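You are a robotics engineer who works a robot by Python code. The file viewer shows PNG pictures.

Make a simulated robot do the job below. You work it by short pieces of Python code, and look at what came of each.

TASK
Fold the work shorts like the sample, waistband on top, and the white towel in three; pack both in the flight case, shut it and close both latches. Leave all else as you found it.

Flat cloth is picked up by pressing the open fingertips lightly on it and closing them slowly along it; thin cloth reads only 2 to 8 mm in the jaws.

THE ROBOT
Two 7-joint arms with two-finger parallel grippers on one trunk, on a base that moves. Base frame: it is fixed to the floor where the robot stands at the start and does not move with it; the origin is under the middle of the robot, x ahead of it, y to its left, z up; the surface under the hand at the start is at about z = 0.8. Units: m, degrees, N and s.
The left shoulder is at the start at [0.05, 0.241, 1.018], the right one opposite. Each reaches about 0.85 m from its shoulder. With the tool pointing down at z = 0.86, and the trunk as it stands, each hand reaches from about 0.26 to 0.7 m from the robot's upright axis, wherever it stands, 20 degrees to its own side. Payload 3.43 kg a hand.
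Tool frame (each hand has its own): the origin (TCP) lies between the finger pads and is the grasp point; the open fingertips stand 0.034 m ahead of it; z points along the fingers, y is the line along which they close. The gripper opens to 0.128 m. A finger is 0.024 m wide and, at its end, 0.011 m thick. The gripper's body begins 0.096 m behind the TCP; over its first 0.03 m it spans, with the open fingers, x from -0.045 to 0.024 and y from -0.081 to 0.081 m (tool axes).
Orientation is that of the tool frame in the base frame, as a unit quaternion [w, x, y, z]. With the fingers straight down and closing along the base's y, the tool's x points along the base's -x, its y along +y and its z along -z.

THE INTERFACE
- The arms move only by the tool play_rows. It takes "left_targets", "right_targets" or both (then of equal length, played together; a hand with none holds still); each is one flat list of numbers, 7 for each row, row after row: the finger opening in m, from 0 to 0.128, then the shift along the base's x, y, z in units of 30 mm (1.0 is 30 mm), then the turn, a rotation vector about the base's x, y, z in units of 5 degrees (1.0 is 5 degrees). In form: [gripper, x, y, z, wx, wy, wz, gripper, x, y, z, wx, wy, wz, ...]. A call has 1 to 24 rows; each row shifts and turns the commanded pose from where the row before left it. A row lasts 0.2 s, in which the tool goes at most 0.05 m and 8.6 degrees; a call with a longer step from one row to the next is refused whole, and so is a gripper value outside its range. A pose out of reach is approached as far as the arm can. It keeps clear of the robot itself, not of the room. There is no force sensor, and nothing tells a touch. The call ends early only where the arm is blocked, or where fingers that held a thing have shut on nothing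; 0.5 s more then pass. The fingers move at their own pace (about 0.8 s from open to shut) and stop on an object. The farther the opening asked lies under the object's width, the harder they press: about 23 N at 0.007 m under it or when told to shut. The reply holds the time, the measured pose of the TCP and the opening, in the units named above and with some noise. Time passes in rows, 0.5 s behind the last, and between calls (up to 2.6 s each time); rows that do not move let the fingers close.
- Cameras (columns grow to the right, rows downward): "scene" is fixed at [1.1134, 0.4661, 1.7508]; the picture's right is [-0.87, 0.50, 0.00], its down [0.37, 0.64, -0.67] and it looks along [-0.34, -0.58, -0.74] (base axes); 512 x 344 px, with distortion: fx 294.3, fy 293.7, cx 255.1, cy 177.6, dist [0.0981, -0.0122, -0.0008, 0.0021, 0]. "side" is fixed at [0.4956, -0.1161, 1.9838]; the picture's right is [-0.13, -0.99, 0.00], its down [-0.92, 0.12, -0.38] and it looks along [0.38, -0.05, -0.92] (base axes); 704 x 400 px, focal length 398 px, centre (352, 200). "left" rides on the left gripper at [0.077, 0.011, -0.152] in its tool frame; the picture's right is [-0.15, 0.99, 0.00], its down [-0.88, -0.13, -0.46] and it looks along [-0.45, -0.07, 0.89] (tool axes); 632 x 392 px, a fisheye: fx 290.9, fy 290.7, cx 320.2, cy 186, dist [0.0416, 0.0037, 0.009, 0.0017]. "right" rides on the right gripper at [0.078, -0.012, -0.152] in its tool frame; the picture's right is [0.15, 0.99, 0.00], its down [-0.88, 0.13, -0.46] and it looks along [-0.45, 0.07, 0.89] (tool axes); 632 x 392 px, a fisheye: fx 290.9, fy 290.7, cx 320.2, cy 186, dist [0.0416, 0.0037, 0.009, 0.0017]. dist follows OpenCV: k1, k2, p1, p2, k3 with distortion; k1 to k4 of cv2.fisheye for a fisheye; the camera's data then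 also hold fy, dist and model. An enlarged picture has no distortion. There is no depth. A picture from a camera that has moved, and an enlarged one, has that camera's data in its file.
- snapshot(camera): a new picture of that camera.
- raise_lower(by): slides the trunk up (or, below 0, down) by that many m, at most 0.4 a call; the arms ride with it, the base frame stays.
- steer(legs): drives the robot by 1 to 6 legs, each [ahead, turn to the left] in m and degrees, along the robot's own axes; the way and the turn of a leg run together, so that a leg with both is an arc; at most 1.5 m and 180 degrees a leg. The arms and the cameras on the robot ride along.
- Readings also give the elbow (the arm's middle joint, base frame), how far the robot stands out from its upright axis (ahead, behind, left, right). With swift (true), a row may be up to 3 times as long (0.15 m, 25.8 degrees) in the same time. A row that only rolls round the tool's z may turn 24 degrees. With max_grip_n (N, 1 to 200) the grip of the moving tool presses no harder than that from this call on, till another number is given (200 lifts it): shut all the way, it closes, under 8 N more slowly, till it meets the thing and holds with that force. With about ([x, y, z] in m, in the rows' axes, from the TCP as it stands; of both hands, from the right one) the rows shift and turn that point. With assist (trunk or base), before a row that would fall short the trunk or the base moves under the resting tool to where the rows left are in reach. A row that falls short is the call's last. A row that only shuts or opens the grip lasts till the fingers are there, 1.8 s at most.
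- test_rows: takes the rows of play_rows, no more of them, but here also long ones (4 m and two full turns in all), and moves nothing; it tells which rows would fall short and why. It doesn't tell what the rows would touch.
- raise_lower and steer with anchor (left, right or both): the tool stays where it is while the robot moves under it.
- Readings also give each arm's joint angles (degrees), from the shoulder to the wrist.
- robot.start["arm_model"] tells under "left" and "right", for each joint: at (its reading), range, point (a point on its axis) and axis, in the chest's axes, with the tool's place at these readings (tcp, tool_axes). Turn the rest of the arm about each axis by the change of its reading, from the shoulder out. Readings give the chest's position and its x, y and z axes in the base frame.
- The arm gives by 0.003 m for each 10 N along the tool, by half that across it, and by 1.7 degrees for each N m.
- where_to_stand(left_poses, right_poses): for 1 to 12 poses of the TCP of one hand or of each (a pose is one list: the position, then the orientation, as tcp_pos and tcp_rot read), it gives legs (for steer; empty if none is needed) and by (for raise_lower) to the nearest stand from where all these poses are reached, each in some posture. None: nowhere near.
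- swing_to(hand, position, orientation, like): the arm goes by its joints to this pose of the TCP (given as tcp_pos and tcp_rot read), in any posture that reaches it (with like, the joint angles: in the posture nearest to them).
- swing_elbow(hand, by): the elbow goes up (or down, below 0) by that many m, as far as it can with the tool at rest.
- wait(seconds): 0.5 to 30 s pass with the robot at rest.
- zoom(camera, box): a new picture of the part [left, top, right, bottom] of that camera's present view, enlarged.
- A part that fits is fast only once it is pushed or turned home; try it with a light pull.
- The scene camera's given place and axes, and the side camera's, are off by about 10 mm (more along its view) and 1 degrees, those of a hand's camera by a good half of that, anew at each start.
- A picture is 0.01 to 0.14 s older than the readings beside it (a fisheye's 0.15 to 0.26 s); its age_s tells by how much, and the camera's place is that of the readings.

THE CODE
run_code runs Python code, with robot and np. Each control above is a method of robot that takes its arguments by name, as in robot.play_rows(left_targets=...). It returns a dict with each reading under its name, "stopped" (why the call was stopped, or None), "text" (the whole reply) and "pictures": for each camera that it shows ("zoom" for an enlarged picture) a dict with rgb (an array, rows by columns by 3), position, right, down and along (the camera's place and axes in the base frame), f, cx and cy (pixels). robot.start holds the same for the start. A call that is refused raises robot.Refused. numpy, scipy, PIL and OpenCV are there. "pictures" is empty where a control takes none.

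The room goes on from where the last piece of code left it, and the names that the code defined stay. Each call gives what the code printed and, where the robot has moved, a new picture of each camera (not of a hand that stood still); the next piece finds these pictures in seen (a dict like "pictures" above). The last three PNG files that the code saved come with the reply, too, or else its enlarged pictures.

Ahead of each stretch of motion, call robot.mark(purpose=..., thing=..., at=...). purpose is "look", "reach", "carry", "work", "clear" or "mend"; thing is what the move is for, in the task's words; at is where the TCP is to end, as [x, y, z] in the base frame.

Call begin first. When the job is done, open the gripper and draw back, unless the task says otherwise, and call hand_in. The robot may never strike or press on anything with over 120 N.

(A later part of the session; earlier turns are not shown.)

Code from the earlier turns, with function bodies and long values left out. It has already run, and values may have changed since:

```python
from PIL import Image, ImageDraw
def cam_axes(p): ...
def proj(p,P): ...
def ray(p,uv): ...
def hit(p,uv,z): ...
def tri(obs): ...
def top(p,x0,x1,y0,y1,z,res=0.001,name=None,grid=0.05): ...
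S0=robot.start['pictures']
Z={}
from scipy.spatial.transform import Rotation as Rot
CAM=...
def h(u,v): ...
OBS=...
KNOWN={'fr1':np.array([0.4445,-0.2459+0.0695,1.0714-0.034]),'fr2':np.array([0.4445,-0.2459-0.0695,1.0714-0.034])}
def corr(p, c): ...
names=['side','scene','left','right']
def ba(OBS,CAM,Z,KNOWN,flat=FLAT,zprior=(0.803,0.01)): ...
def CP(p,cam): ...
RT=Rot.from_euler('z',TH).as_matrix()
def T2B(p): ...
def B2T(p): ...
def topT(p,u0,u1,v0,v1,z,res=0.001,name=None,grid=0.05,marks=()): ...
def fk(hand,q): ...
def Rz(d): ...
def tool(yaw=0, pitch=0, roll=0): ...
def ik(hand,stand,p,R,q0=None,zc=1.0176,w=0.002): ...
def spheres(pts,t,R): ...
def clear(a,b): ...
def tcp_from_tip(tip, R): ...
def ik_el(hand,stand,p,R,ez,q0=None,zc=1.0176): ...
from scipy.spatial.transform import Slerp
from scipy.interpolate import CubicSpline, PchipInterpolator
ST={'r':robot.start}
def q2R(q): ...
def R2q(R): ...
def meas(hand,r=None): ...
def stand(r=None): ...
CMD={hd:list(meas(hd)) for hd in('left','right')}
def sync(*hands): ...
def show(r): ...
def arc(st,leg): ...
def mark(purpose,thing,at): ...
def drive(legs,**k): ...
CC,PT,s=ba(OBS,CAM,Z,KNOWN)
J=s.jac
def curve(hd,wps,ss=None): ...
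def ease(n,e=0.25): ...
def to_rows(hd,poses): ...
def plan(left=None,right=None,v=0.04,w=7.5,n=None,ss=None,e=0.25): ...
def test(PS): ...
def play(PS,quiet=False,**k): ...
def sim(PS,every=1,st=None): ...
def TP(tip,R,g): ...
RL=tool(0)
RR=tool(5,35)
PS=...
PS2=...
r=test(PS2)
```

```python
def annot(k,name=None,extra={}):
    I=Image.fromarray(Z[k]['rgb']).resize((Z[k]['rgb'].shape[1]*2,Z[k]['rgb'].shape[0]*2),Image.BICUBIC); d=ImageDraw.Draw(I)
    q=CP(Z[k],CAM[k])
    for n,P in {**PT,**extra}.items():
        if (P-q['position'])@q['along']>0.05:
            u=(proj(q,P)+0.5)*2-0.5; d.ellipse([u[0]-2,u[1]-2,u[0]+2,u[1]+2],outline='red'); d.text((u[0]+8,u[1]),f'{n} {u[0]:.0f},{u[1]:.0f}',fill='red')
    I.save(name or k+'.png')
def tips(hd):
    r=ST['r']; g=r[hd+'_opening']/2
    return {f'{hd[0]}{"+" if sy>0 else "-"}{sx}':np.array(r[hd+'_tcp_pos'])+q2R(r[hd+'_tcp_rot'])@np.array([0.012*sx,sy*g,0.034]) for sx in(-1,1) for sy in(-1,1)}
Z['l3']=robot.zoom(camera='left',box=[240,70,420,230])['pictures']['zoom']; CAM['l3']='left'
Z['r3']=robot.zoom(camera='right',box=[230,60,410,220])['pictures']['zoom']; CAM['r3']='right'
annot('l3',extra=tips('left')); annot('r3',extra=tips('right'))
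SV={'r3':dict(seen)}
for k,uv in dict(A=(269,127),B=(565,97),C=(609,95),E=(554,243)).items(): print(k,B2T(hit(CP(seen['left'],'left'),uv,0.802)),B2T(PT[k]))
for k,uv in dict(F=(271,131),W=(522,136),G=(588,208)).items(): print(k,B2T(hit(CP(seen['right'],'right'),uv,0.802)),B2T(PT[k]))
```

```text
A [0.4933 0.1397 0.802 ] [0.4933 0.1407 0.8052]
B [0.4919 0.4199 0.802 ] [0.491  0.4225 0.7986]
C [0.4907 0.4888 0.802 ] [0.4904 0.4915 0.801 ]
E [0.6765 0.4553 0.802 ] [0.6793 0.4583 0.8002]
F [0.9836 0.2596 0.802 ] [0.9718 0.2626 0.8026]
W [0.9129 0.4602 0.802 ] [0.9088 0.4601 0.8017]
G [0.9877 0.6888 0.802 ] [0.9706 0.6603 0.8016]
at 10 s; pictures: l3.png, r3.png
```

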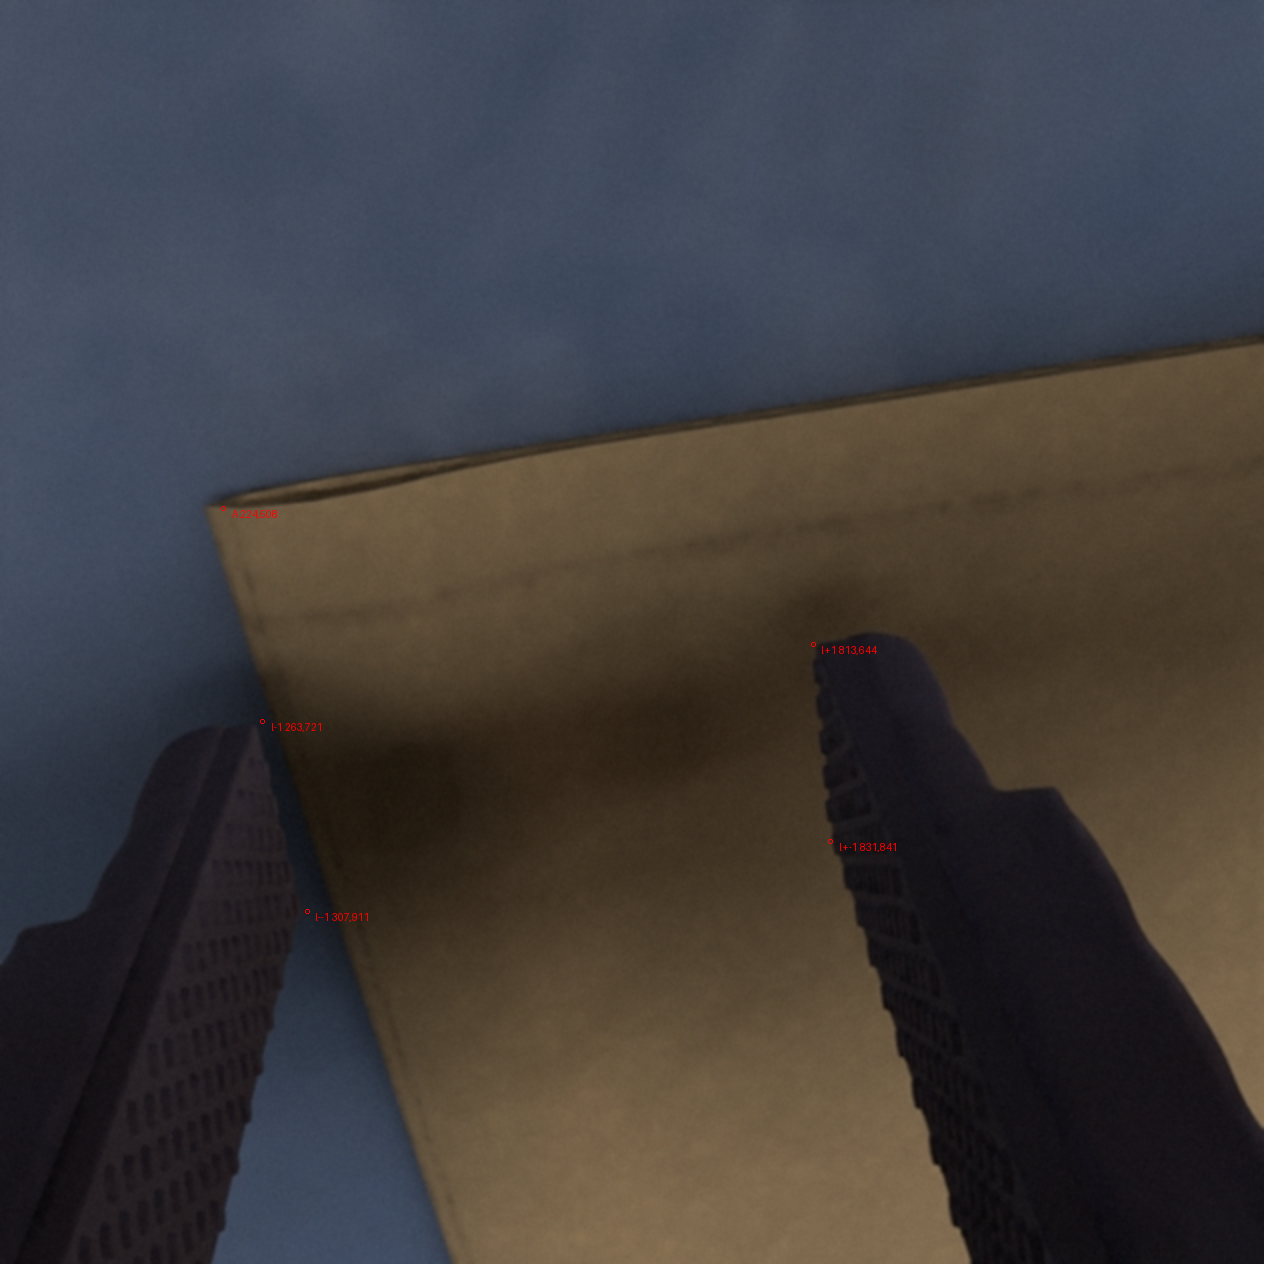

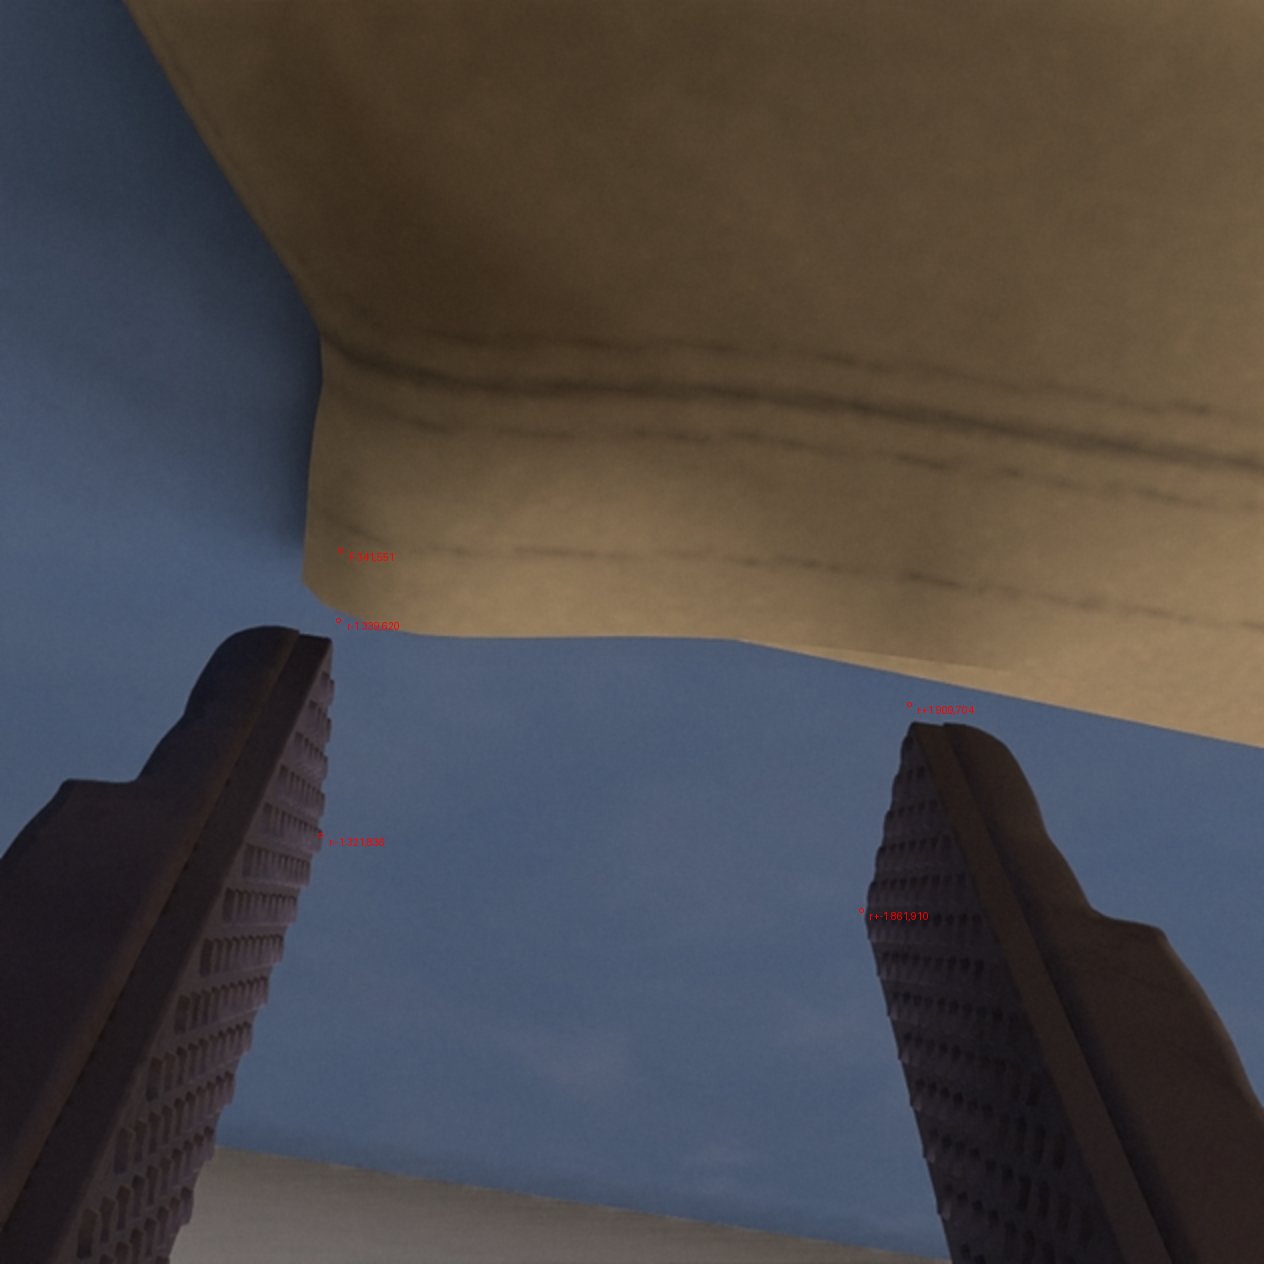

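```python
PS=plan(left=[TP((0.522,0.173,0.7995),RL,0.06)],right=[TP((0.941,0.291,0.7995),RR,0.06)],n=5)
mark('reach','work shorts',PS['left'][-1][0])
r=play(PS)
```

```text
t 11.5 stopped None stand [ 0.195  0.191 24.504] chest z 1.0169
left tcp [0.5217 0.1723 0.8359] err [-0.0003 -0.0007  0.0024] rot err [ 0.4 -0.1  0.1] open 0.06 q [112.8, -15.5, -97.6, 88.4, 112.7, -78.0, 75.5] elb [0.43  0.452 1.128]
right tcp [0.9314 0.2905 0.8371] err [-0.      0.0003  0.0029] rot err [ 0.2 -0.4  0. ] open 0.059 q [108.2, 19.4, -123.3, 64.5, -96.2, 57.7, -110.0] elb [0.638 0.032 1.099]
at 12 s; pictures: scene, right, left, side
```

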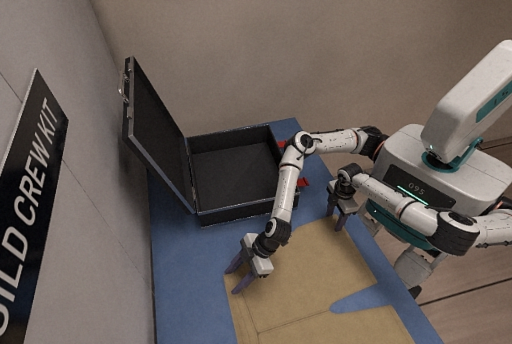

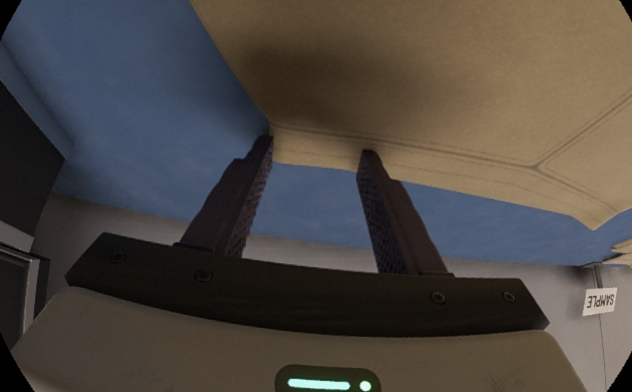

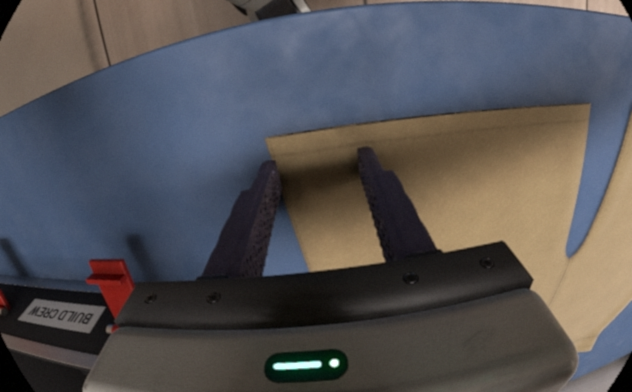

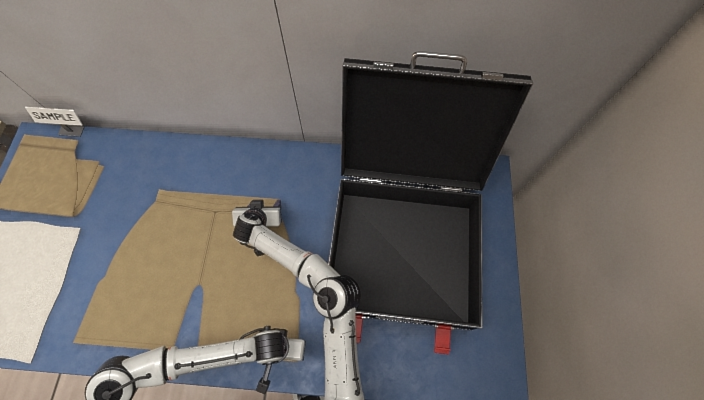

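```python
def pinch_rows(hd,d,n=8,dz=0.0,frac=1.0):
    # d: unit direction (table axes) in which the TCP follows, so that the finger on that side stays still
    p0,R,g0=CMD[hd]; gs=list(np.linspace(g0,0.014,n+1)[1:])+[0,0,0]; out=[]; prev=g0
    for i,g in enumerate(gs):
        sh=(g0-max(prev,0.006))/2*frac
        out.append((p0+np.array(d)*sh+[0,0,dz*min(1,(i+1)/2)],R,g)); prev=g
    return out
PS={'left':pinch_rows('left',RL[:,1],dz=0.0008,frac=0.9),'right':pinch_rows('right',RR[:,1],dz=0.0008,frac=0.9)}
mark('reach','work shorts',PS['left'][-1][0])
r=play(PS)
robot.zoom(camera='left',box=[240,70,420,230]); robot.zoom(camera='right',box=[230,60,410,220]);
```

```text
t 14.6 stopped None stand [ 0.195  0.191 24.504] chest z 1.0169
left tcp [0.5227 0.1967 0.8364] err [ 0.0007 -0.0006  0.0021] rot err [-0.2 -0.   0.1] open 0.011 q [112.2, -10.8, -97.9, 92.2, 112.0, -77.6, 74.7] elb [0.428 0.477 1.128]
right tcp [0.9296 0.3134 0.8375] err [ 0.0003 -0.0009  0.0025] rot err [ 0.1 -0.1 -0.1] open 0.008 q [106.6, 15.2, -122.1, 59.4, -94.9, 59.1, -111.1] elb [0.635 0.056 1.094]
at 15 s; pictures: scene, right, left, side, 036_zoom.png, 037_zoom.png
```

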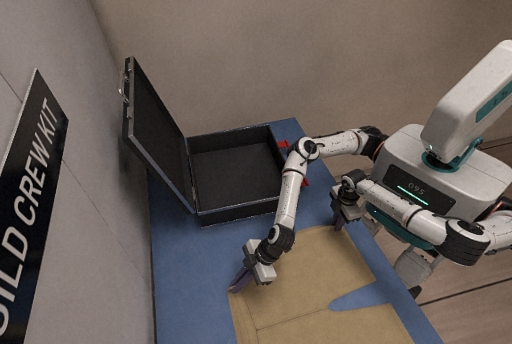

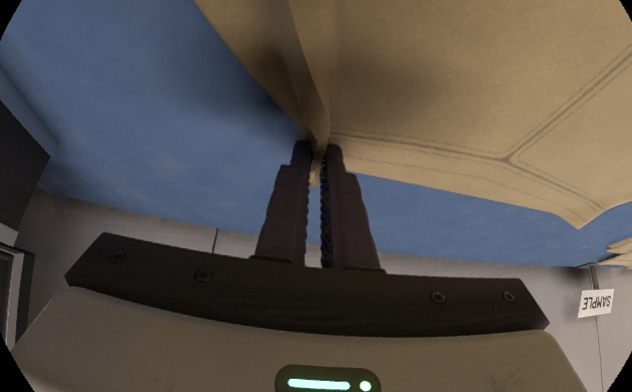

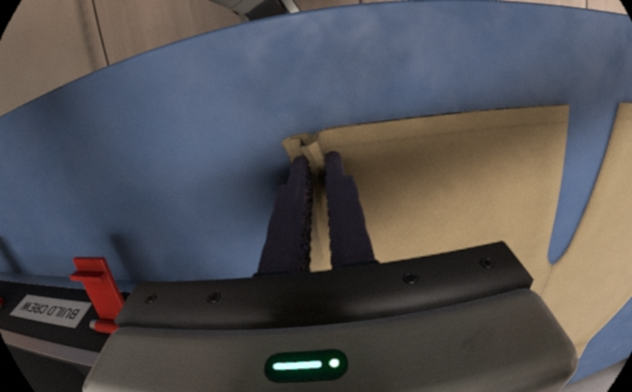

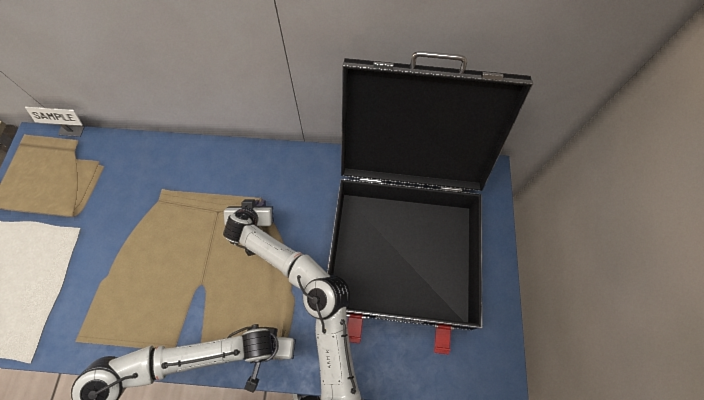

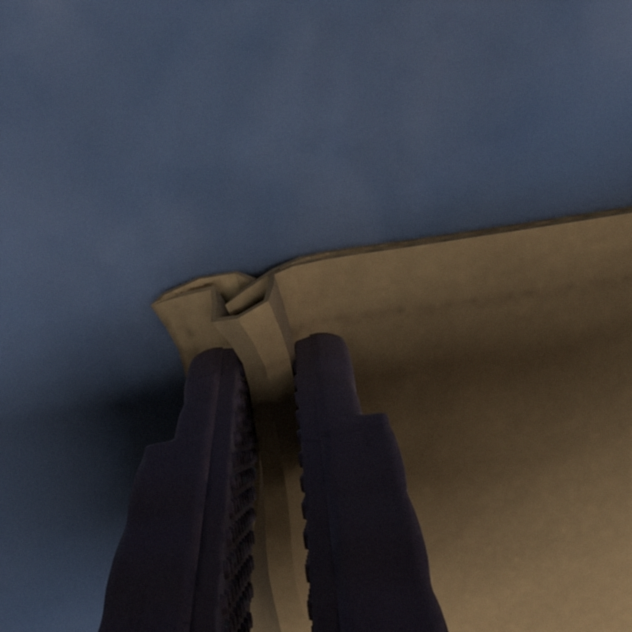

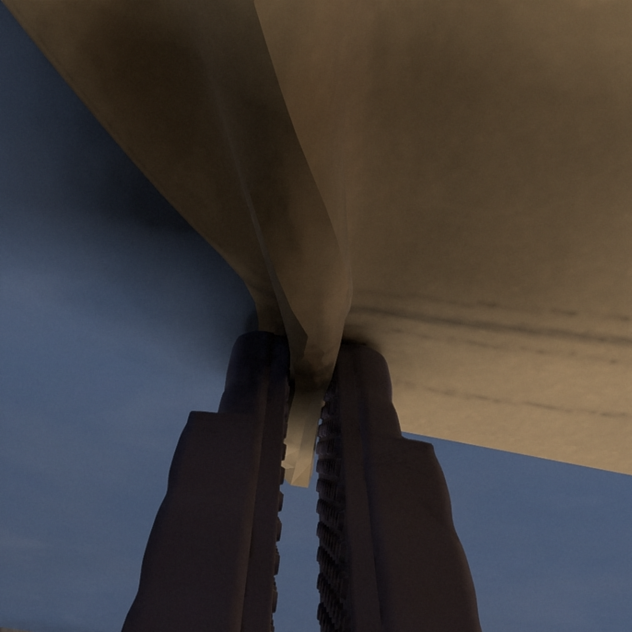

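```python
def grab(r=None):
    return {c:CP(robot.snapshot(camera=c)['pictures'][c],c) for c in r}
print(B2T(hit(CP(seen['left'],'left'),(569,105),0.802)),B2T(hit(CP(seen['left'],'left'),(620,104),0.802)),B2T(hit(CP(seen['left'],'left'),(553,263),0.802)),B2T(hit(CP(seen['right'],'right'),(506,160),0.806)))
vc=0.450
def foldpt(th,rad,u,k=0.86,end=0.012):
    t=np.radians(th); return (u,vc-(rad-end*th/180)*np.cos(t),0.802+k*rad*np.sin(t)+0.012*th/180)
def LW(th): return TP(foldpt(th,0.253,0.524),tool(0,0,0),0)
def RW(th): return TP(foldpt(th,0.137,0.938,k=0.82),tool(5+10*min(1,th/60),35+5*min(1,th/60)),0)
for th in (0,30,60,75,90,120,150,180):
    for hdg in (24.5,50):
        st=(0.195,0.191,hdg)
        a=ik('left',st,*LW(th)[:2],ST['r']['left_joint angles']); b=ik('right',st,*RW(th)[:2],ST['r']['right_joint angles'])
        print(th,hdg,round(a[1],3),round(b[1],3),clear(a,b).round(3),a[0].round(),b[0].round())
```

```text
[0.4916 0.4122 0.802 ] [0.4922 0.4842 0.802 ] [0.6749 0.4477 0.802 ] [0.909  0.4456 0.806 ]
0 24.5 0.0 0.0 0.058 [112. -11. -98.  92. 112. -78.  74.] [ 107.   16. -122.   60.  -95.   59. -111.]
0 50 0.032 0.0 0.056 [106. -21. -90.  90. 104. -74.  60.] [ 122.   60. -132.   94. -111.   68.  -97.]
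30 24.5 0.0 0.0 0.054 [120.  -4. -89.  89. 120. -90.  69.] [ 111.   15. -120.   60.  -93.   60. -117.]
30 50 0.016 0.0 0.05 [130. -21. -90.  78. 129. -79.  47.] [ 128.   59. -129.   94. -109.   71. -104.]
60 24.5 0.0 0.0 0.084 [ 125.   10.  -85.   88.  125. -101.   58.] [ 111.    8. -116.   50.  -91.   61. -125.]
60 50 0.0 0.0 0.128 [ 125.  -19.  -80.   62.  121. -103.   37.] [ 129.   52. -128.   88. -105.   69. -108.]
75 24.5 0.0 0.0 0.094 [ 126.   17.  -85.   87.  124. -106.   51.] [ 109.    0. -114.   37.  -89.   63. -131.]
75 50 0.0 0.0 0.139 [ 125.  -13.  -81.   58.  120. -107.   29.] [ 127.   45. -128.   82. -101.   69. -109.]
90 24.5 0.0 0.002 0.092 [ 126.   25.  -87.   86.  123. -109.   43.] [ 103.  -15. -112.    8.  -85.   65. -145.]
90 50 0.0 0.0 0.147 [ 124.   -9.  -84.   55.  119. -109.   20.] [ 124.   39. -127.   75.  -98.   68. -110.]
120 24.5 0.0 0.023 0.137 [ 124.   38.  -93.   84.  116. -110.   26.] [ 100.  -19. -110.    8.  -91.   58. -140.]
120 50 0.0 0.0 0.161 [ 120.   -2.  -91.   47.  114. -108.    3.] [ 117.   27. -125.   59.  -95.   66. -113.]
150 24.5 0.0 0.04 0.168 [ 119.   47. -102.   84.  109. -102.   13.] [  95.  -21. -101.    8. -104.   52. -135.]
150 50 0.0 0.0 0.175 [ 111.    2.  -98.   43.  110. -101.   -8.] [ 108.   18. -123.   45.  -94.   64. -115.]
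180 24.5 0.0 0.047 0.185 [ 112.   51. -109.   88.  103.  -88.   10.] [  89.  -21.  -93.    9. -117.   47. -132.]
180 50 0.0 0.0 0.188 [ 102.    5. -103.   47.  107.  -90.   -9.] [ 102.   15. -124.   40.  -95.   60. -113.]
at 15 s; pictures: none, as the robot has not moved
```

```python
ths=[12,25,40,55,72]
PS=plan(left=[LW(t) for t in ths],right=[RW(t) for t in ths],ss=np.array(ths)/72,v=0.028)
r=test(PS)
if 'every row' in r['text']:
    mark('work','work shorts',PS['left'][-1][0]); play(PS)
```

```text
14 rows: every row is in reach
t 17.9 stopped None stand [ 0.195  0.191 24.499] chest z 1.0176
left tcp [0.5246 0.3726 1.0472] err [ 0.0006 -0.0007 -0.0005] rot err [ 0.2  0.1 -0. ] open 0.011 q [125.1, 15.4, -84.5, 86.8, 124.0, -105.3, 53.2] elb [0.34  0.592 1.194]
right tcp [0.9255 0.406  0.9468] err [-0.0003  0.0001 -0.0006] rot err [-0.1 -0.  -0.3] open 0.007 q [109.4, 2.0, -114.2, 39.8, -89.7, 63.1, -129.4] elb [0.607 0.122 1.113]
at 18 s; pictures: scene, right, left, side
```

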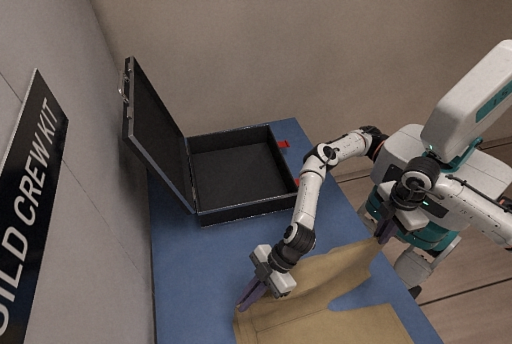

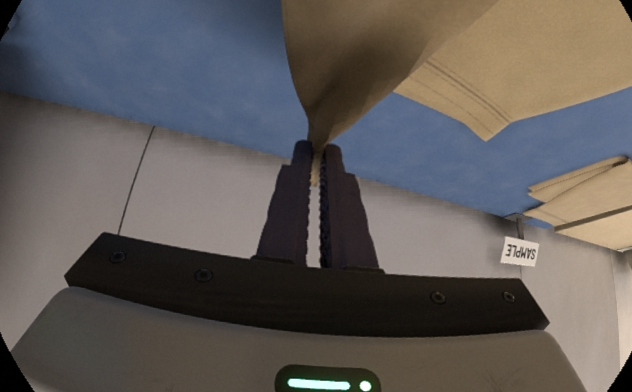

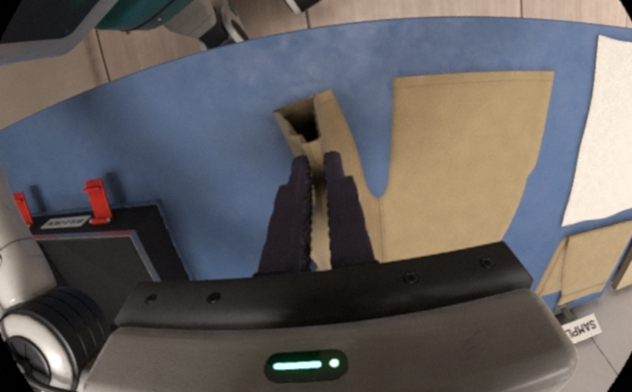

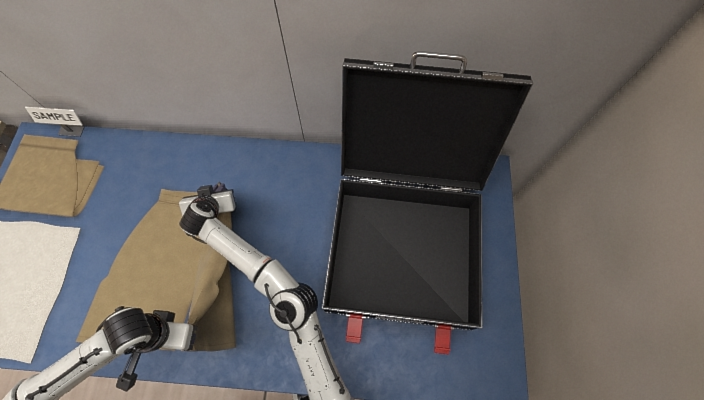

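```python
mark('work','work shorts',CMD['left'][0])
r=robot.steer(legs=[[0.0,26.0]],anchor='both'); show(r); sync()
print(r['text'][:300])
```

```text
t 22.1 stopped None stand [ 0.195  0.191 46.505] chest z 1.017
left tcp [0.5241 0.3739 1.0467] err [ 0.0001  0.0006 -0.001 ] rot err [ 0.  -0.1  0.3] open 0.011 q [124.3, -10.2, -80.7, 63.6, 120.1, -106.0, 34.9] elb [0.278 0.522 1.19 ]
right tcp [0.9255 0.4076 0.9468] err [-0.0003  0.0018 -0.0006] rot err [-0.2  0.1  0.4] open 0.007 q [125.1, 40.2, -126.8, 78.8, -99.2, 66.6, -110.5] elb [0.685 0.084 1.149]
t: 22.1
left_tcp_pos: [0.5922, 0.2526, 1.0467]
left_tcp_rot: [0.001, 0.105, 0.994, 0.0]
left_opening: 0.011
left_joint angles: [124.3, -10.2, -80.7, 63.6, 120.1, -106.0, 34.9]
left_elbow: [0.384, 0.45, 1.19]
right_tcp_pos: [0.9914, 0.1994, 0.9468]
right_tcp_rot: [0.341, -0.025, 0.94, 0.007]
right_op
at 22 s; pictures: scene, side
```

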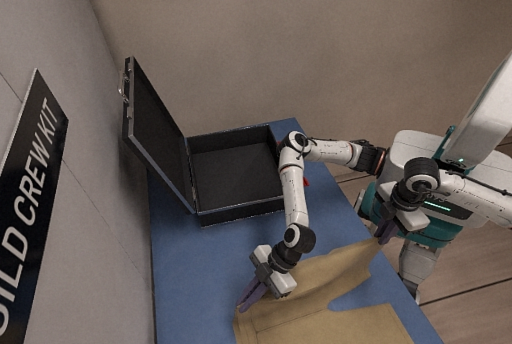

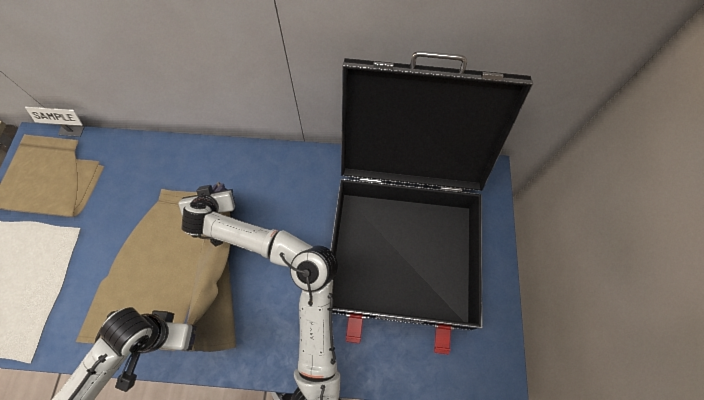

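```python
ths=[90,110,130,145,160]
PS=plan(left=[LW(t) for t in ths],right=[RW(t) for t in ths],ss=(np.array(ths)-72)/88,v=0.028)
r=test({'left':PS['left']+[LW(180)],'right':PS['right']+[RW(180)]})
if 'every row' in r['text']:
    mark('work','work shorts',PS['left'][-1][0]); play(PS)
```

```text
18 rows: every row is in reach
t 26.6 stopped None stand [ 0.195  0.191 46.505] chest z 1.0172
left tcp [0.5241 0.6782 0.9212] err [0.0001 0.0004 0.0001] rot err [-0.1 -0.1  0.3] open 0.011 q [107.3, 10.6, -95.7, 51.8, 105.0, -98.5, -4.7] elb [0.23  0.633 1.107]
right tcp [0.9252 0.5652 0.8844] err [-0.0005 -0.0003 -0.0004] rot err [0.2 0.  0.3] open 0.007 q [101.8, 9.4, -117.5, 31.8, -95.8, 63.2, -120.7] elb [0.638 0.26  1.071]
at 27 s; pictures: scene, right, left, side
```

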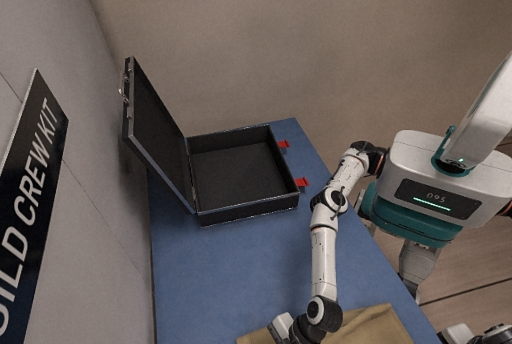

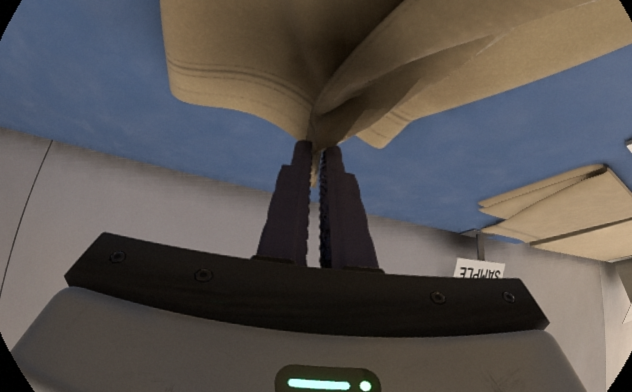

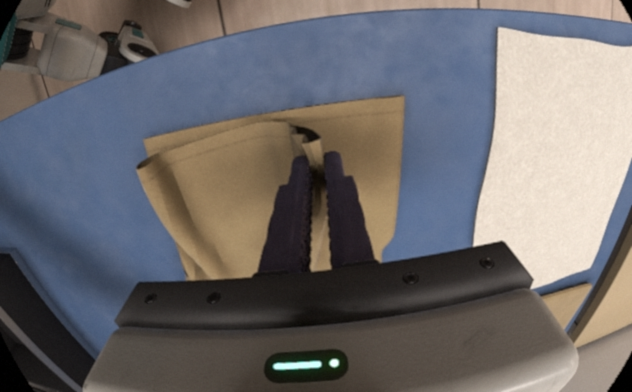

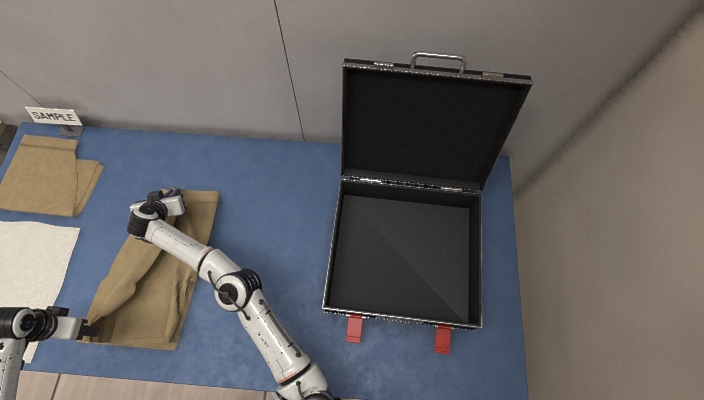

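```python
def sidetop(u0,u1,v0,v1,z=0.806,name='a.png',res=0.0007,marks=()):
    c=np.array([proj(CP(S0['side'],'side'),T2B((u,v,z))) for u in(u0,u1) for v in(v0,v1)])
    box=[int(max(0,c[:,0].min())),int(max(0,c[:,1].min())),int(min(704,c[:,0].max())),int(min(400,c[:,1].max()))]
    p=CP(robot.zoom(camera='side',box=box)['pictures']['zoom'],'side')
    topT(p,u0,u1,v0,v1,z,res,name,marks=marks); return p
p=sidetop(0.42,1.03,0.35,0.85)
topT(CP(seen['left'],'left'),0.42,0.75,0.35,0.85,0.805,0.0006,'b.png')
topT(CP(seen['right'],'right'),0.75,1.05,0.35,0.85,0.808,0.0006,'c.png')
```

```text
at 27 s; pictures: a.png, b.png, c.png
```

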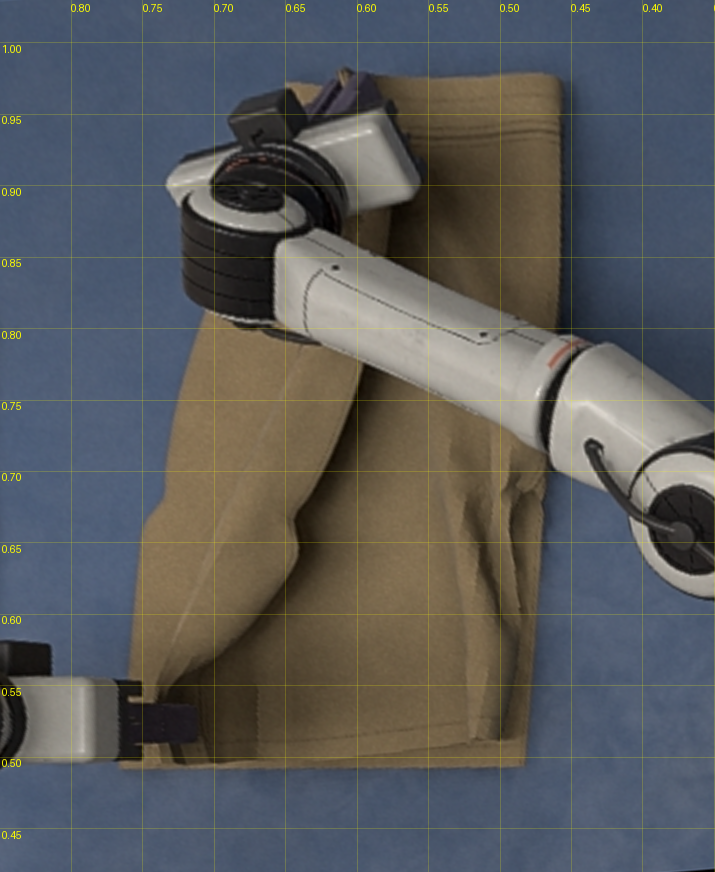

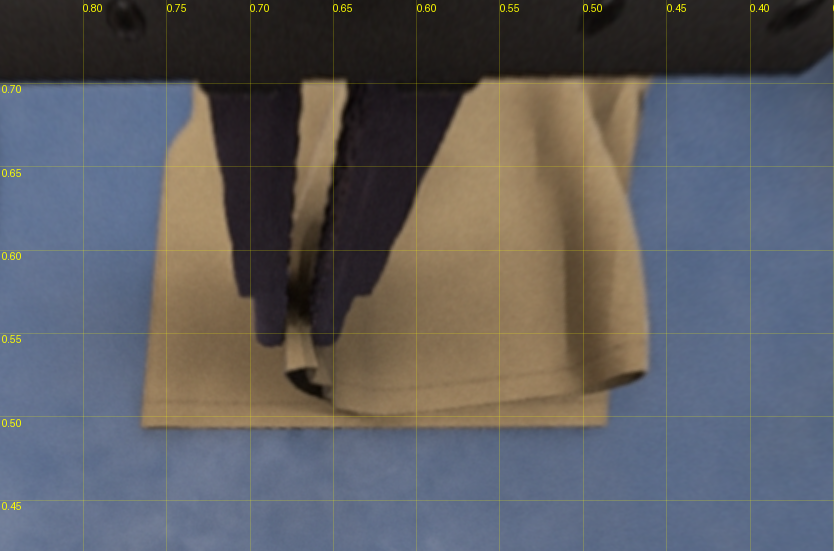

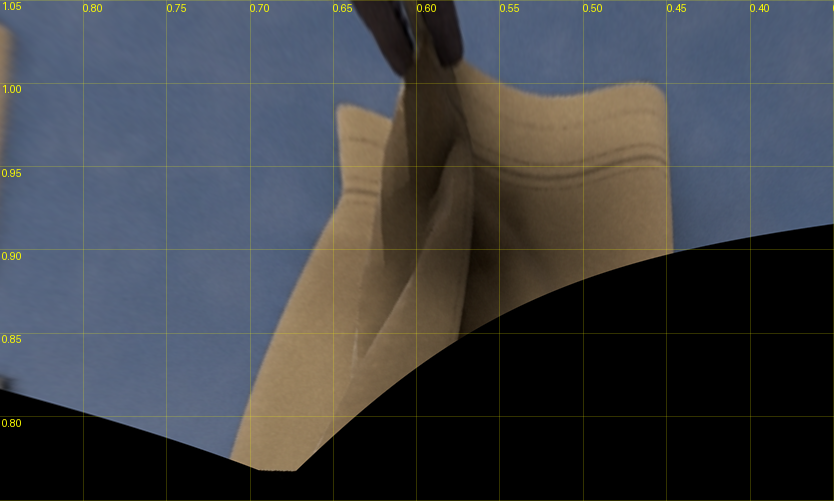

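```python
RLe=tool(0,0,0); RRe=tool(15,40)
L1=TP((0.521,0.697,0.818),RLe,0); R1=TP((0.937,0.579,0.822),RRe,0)
PS=plan(left=[TP((0.522,0.693,0.85),RLe,0),L1],right=[TP((0.937,0.575,0.836),RRe,0),R1],n=5)
for g in (0.025,0.05,0.075,0.095,0.095):
    PS['left'].append((L1[0],RLe,g)); PS['right'].append((R1[0],RRe,g))
r=test(PS)
if 'every row' in r['text']:
    mark('work','work shorts',PS['left'][-1][0]); play(PS)
    p=sidetop(0.42,1.03,0.35,0.85)
```

```text
10 rows: every row is in reach
t 30.0 stopped None stand [ 0.195  0.191 46.505] chest z 1.0165
left tcp [0.5207 0.6967 0.8517] err [-0.0003 -0.0003 -0.0003] rot err [-0.1 -0.  -0.1] open 0.095 q [101.7, 13.2, -99.1, 54.6, 103.0, -91.4, -5.9] elb [0.224 0.647 1.076]
right tcp [0.9249 0.5754 0.8559] err [ 0.0001 -0.0003  0.0001] rot err [0.1 0.  0.1] open 0.095 q [97.6, 5.9, -117.3, 25.3, -95.7, 61.0, -122.1] elb [0.627 0.276 1.049]
at 30 s; pictures: scene, right, left, side, a.png
```

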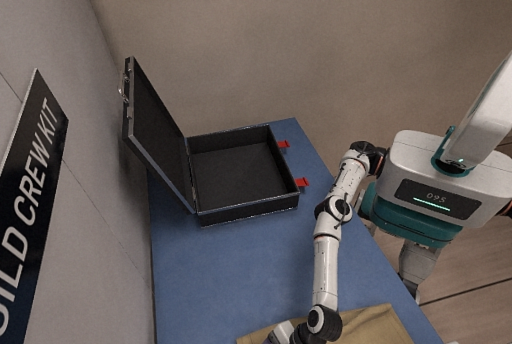

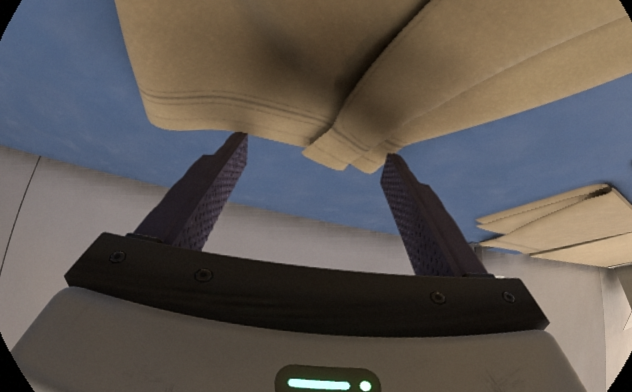

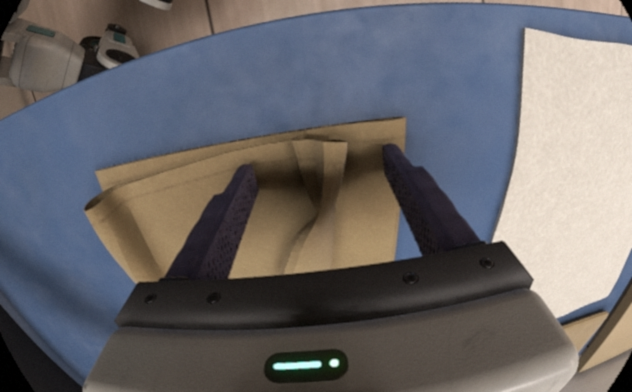

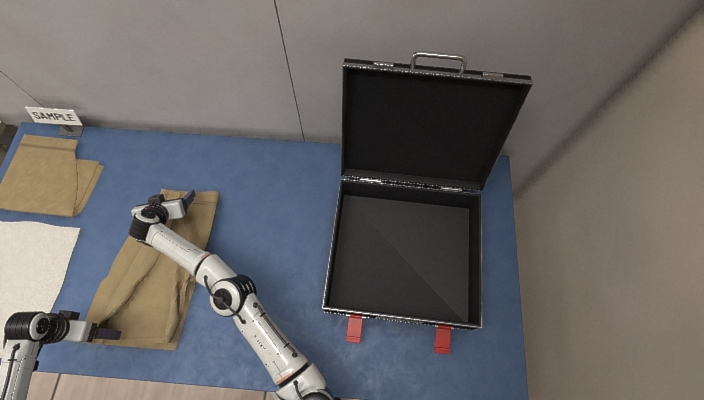

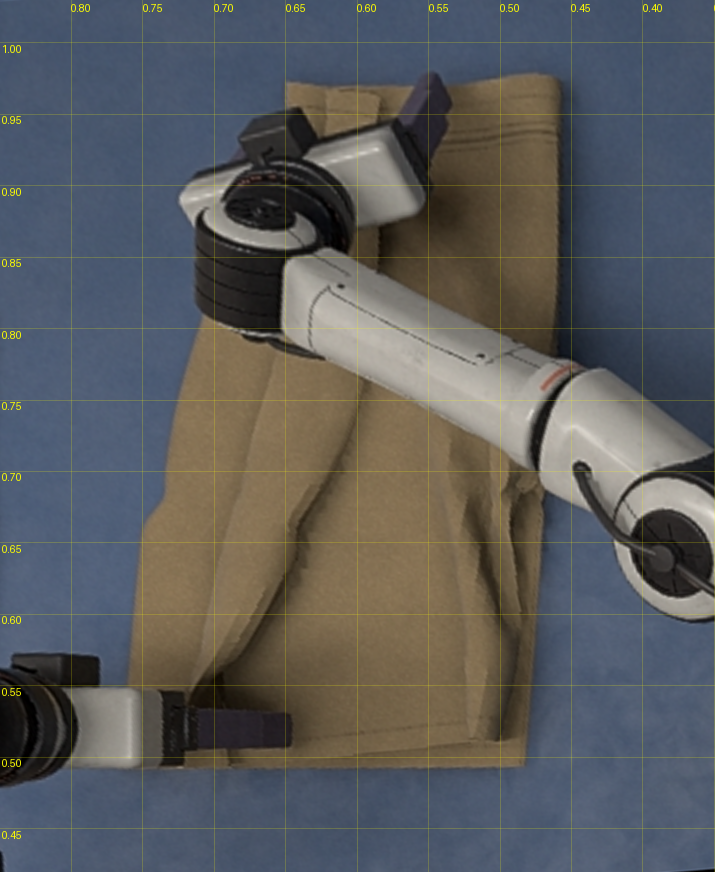

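```python
Z['l4']=robot.zoom(camera='left',box=[230,100,430,290])['pictures']['zoom']
Z['r4']=robot.zoom(camera='right',box=[260,0,520,200])['pictures']['zoom']
Z['s4']=robot.zoom(camera='side',box=[70,235,210,360])['pictures']['zoom']
```

```text
at 30 s; pictures: 052_zoom.png, 053_zoom.png, 054_zoom.png
```

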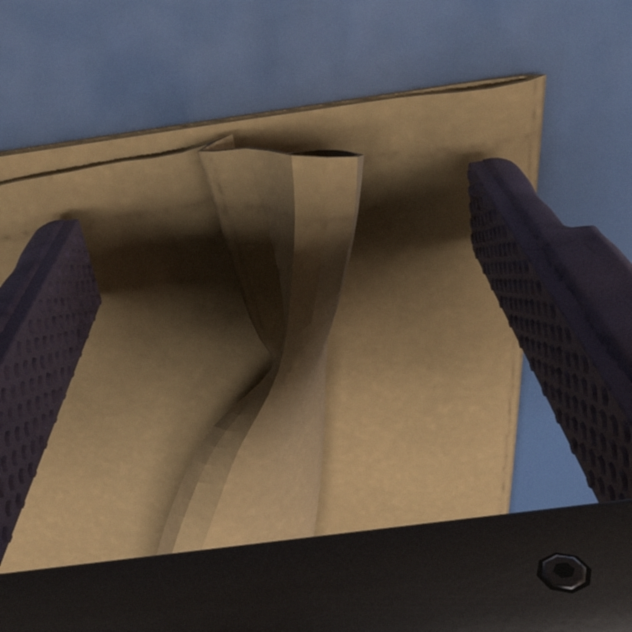

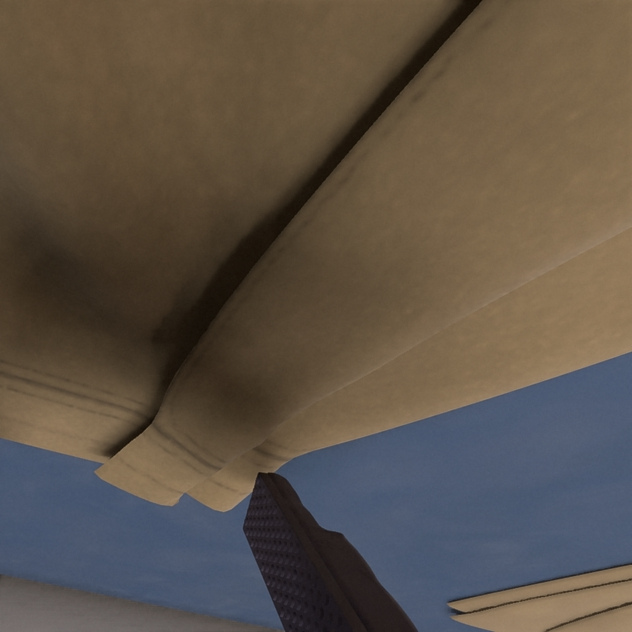

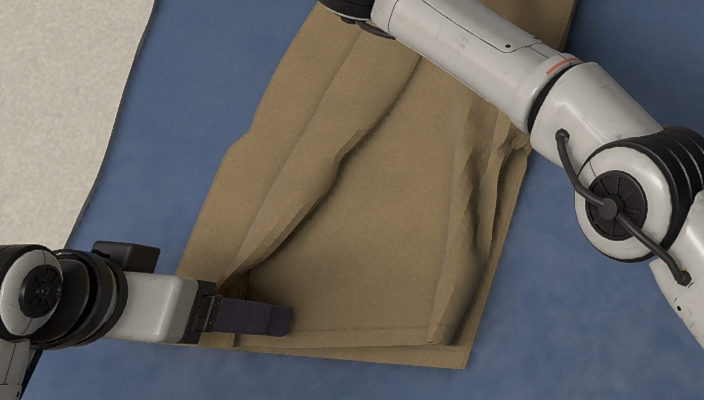

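```python
def FP(F,R,g,side=-1):
    # pose that puts the inner face of one finger (side -1: the one on the tool's -y) at F
    return TP(np.array(F)-side*R[:,1]*g/2,R,g)
Lw=[FP((0.555,0.652,0.812),tool(0),0.095),FP((0.58,0.685,0.812),tool(0,4),0.085),FP((0.59,0.765,0.812),tool(10,12),0.05),FP((0.59,0.785,0.85),tool(12,16),0.05)]
Rw=[FP((0.86,0.55,0.814),tool(15,40),0.11),FP((0.835,0.595,0.812),tool(20,40),0.10),FP((0.825,0.705,0.812),tool(33,44),0.04),FP((0.815,0.715,0.85),tool(35,46),0.04)]
PS=plan(left=Lw,right=Rw,ss=[0.28,0.45,0.85,1],v=0.022)
sim(PS,4); r=test(PS)
if 'every row' in r['text']:
    mark('mend','work shorts',PS['left'][-1][0]); play(PS)
    p=sidetop(0.42,1.03,0.35,0.85)
```

```text
0 err 0.0 0.0 clear 0.179 [102.  12. -99.  53. 103. -91.  -6.] [  99.    8. -118.   32.  -97.   62. -117.]
4 err 0.0 0.0 clear 0.087 [100.   5. -99.  40. 103. -92. -11.] [ 103.    7. -120.   48. -100.   66. -102.]
8 err 0.003 0.0 clear 0.048 [ 97.  -8. -99.   8. 103. -89. -28.] [  99.   -3. -118.   35.  -99.   63. -111.]
12 err 0.006 0.004 clear 0.059 [ 96.  -5. -98.   7. 104. -83. -25.] [  91.  -15. -114.    8.  -96.   53. -133.]
16 err 0.006 0.002 clear 0.059 [ 99.  -2. -97.   7. 105. -82. -25.] [  94.  -16. -113.    7.  -95.   54. -136.]
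17 rows: left hand would fall short: row 8, 10, 12 (row 8: the arm is stretched; short by 0.008 m and 1.0 degrees; no clear posture reaches the last pose from here; it does with the base 0.1 m ahead and 0.0 to the left; it does with the tool turned by [10.0, -11.0, 3.0] degrees about the base axes; with assist the robot looks for a place from which the rows are in reach)
right hand would fall short: row 12, 13 (row 12: the arm is stretched; short by 0.01 m and 2.0 degrees; no clear posture reaches the last pose from here; it does with the base 0.1 m ahead and 0.0 to the left; it does with the tool turned by [22.0, -14.0, 15.0] degrees about the base axes; with assist the robot looks for a place from which the rows are in reach)
at 30 s; pictures: scene, side
```

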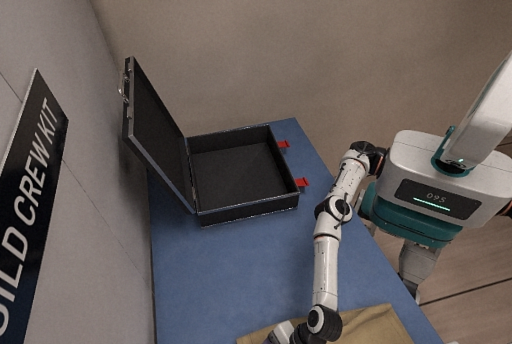

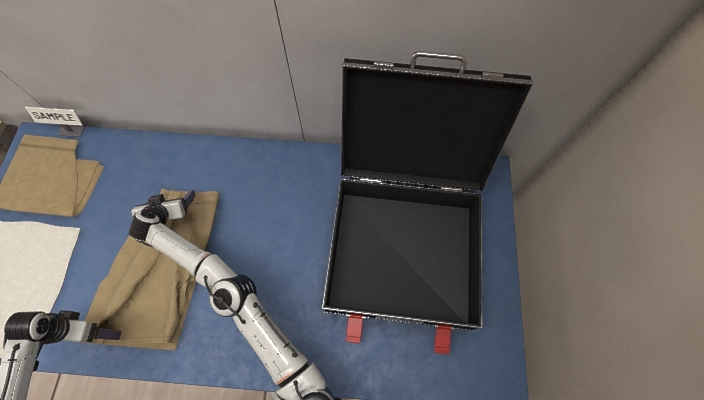

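```python
Lw=[FP((0.555,0.652,0.812),tool(0,10),0.095),FP((0.578,0.685,0.812),tool(4,17),0.085),FP((0.585,0.765,0.812),tool(14,24),0.045),FP((0.58,0.78,0.85),tool(14,24),0.045)]
Rw=[FP((0.86,0.55,0.814),tool(17,41),0.11),FP((0.835,0.595,0.812),tool(24,43),0.10),FP((0.82,0.703,0.812),tool(42,49),0.025),FP((0.805,0.705,0.85),tool(42,49),0.025)]
PS=plan(left=Lw,right=Rw,ss=[0.28,0.45,0.85,1],v=0.022)
sim(PS,4); r=test(PS)
if 'every row' in r['text']:
    mark('mend','work shorts',PS['left'][-1][0]); play(PS)
    p=sidetop(0.42,1.03,0.35,0.85)
```

```text
0 err 0.0 0.0 clear 0.18 [102.  13. -99.  54. 103. -91.  -6.] [  99.    8. -118.   32.  -97.   62. -118.]
4 err 0.0 0.0 clear 0.1 [100.  13. -97.  54. 102. -84.  -6.] [ 104.    9. -121.   51. -102.   65. -101.]
8 err 0.0 0.0 clear 0.069 [ 98.  16. -96.  53. 100. -74.  -5.] [ 103.    4. -120.   51. -105.   60. -103.]
12 err 0.0 0.0 clear 0.083 [ 97.  18. -96.  51.  98. -69.  -2.] [  99.    0. -119.   42. -105.   49. -115.]
16 err 0.0 0.0 clear 0.079 [ 99.  18. -95.  46. 100. -71.  -5.] [ 102.    2. -118.   45. -105.   48. -117.]
17 err 0.0 0.0 clear 0.078 [100.  18. -94.  45. 100. -72.  -5.] [ 103.    2. -118.   46. -104.   49. -117.]
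18 rows: every row is in reach
t 34.1 stopped None stand [ 0.195  0.191 46.505] chest z 1.0167
left tcp [0.5723 0.8017 0.8862] err [0.0005 0.0006 0.0003] rot err [-0.3  0.  -0.4] open 0.044 q [99.5, 17.5, -92.9, 44.1, 99.2, -72.8, -6.3] elb [0.206 0.661 1.066]
right tcp [0.7828 0.7032 0.8818] err [-0.0007  0.0008  0.0004] rot err [-0.1  0.1 -0.2] open 0.0248 q [102.6, 1.5, -117.0, 45.4, -104.7, 49.8, -117.6] elb [0.607 0.289 1.075]
at 34 s; pictures: scene, right, left, side, a.png
```

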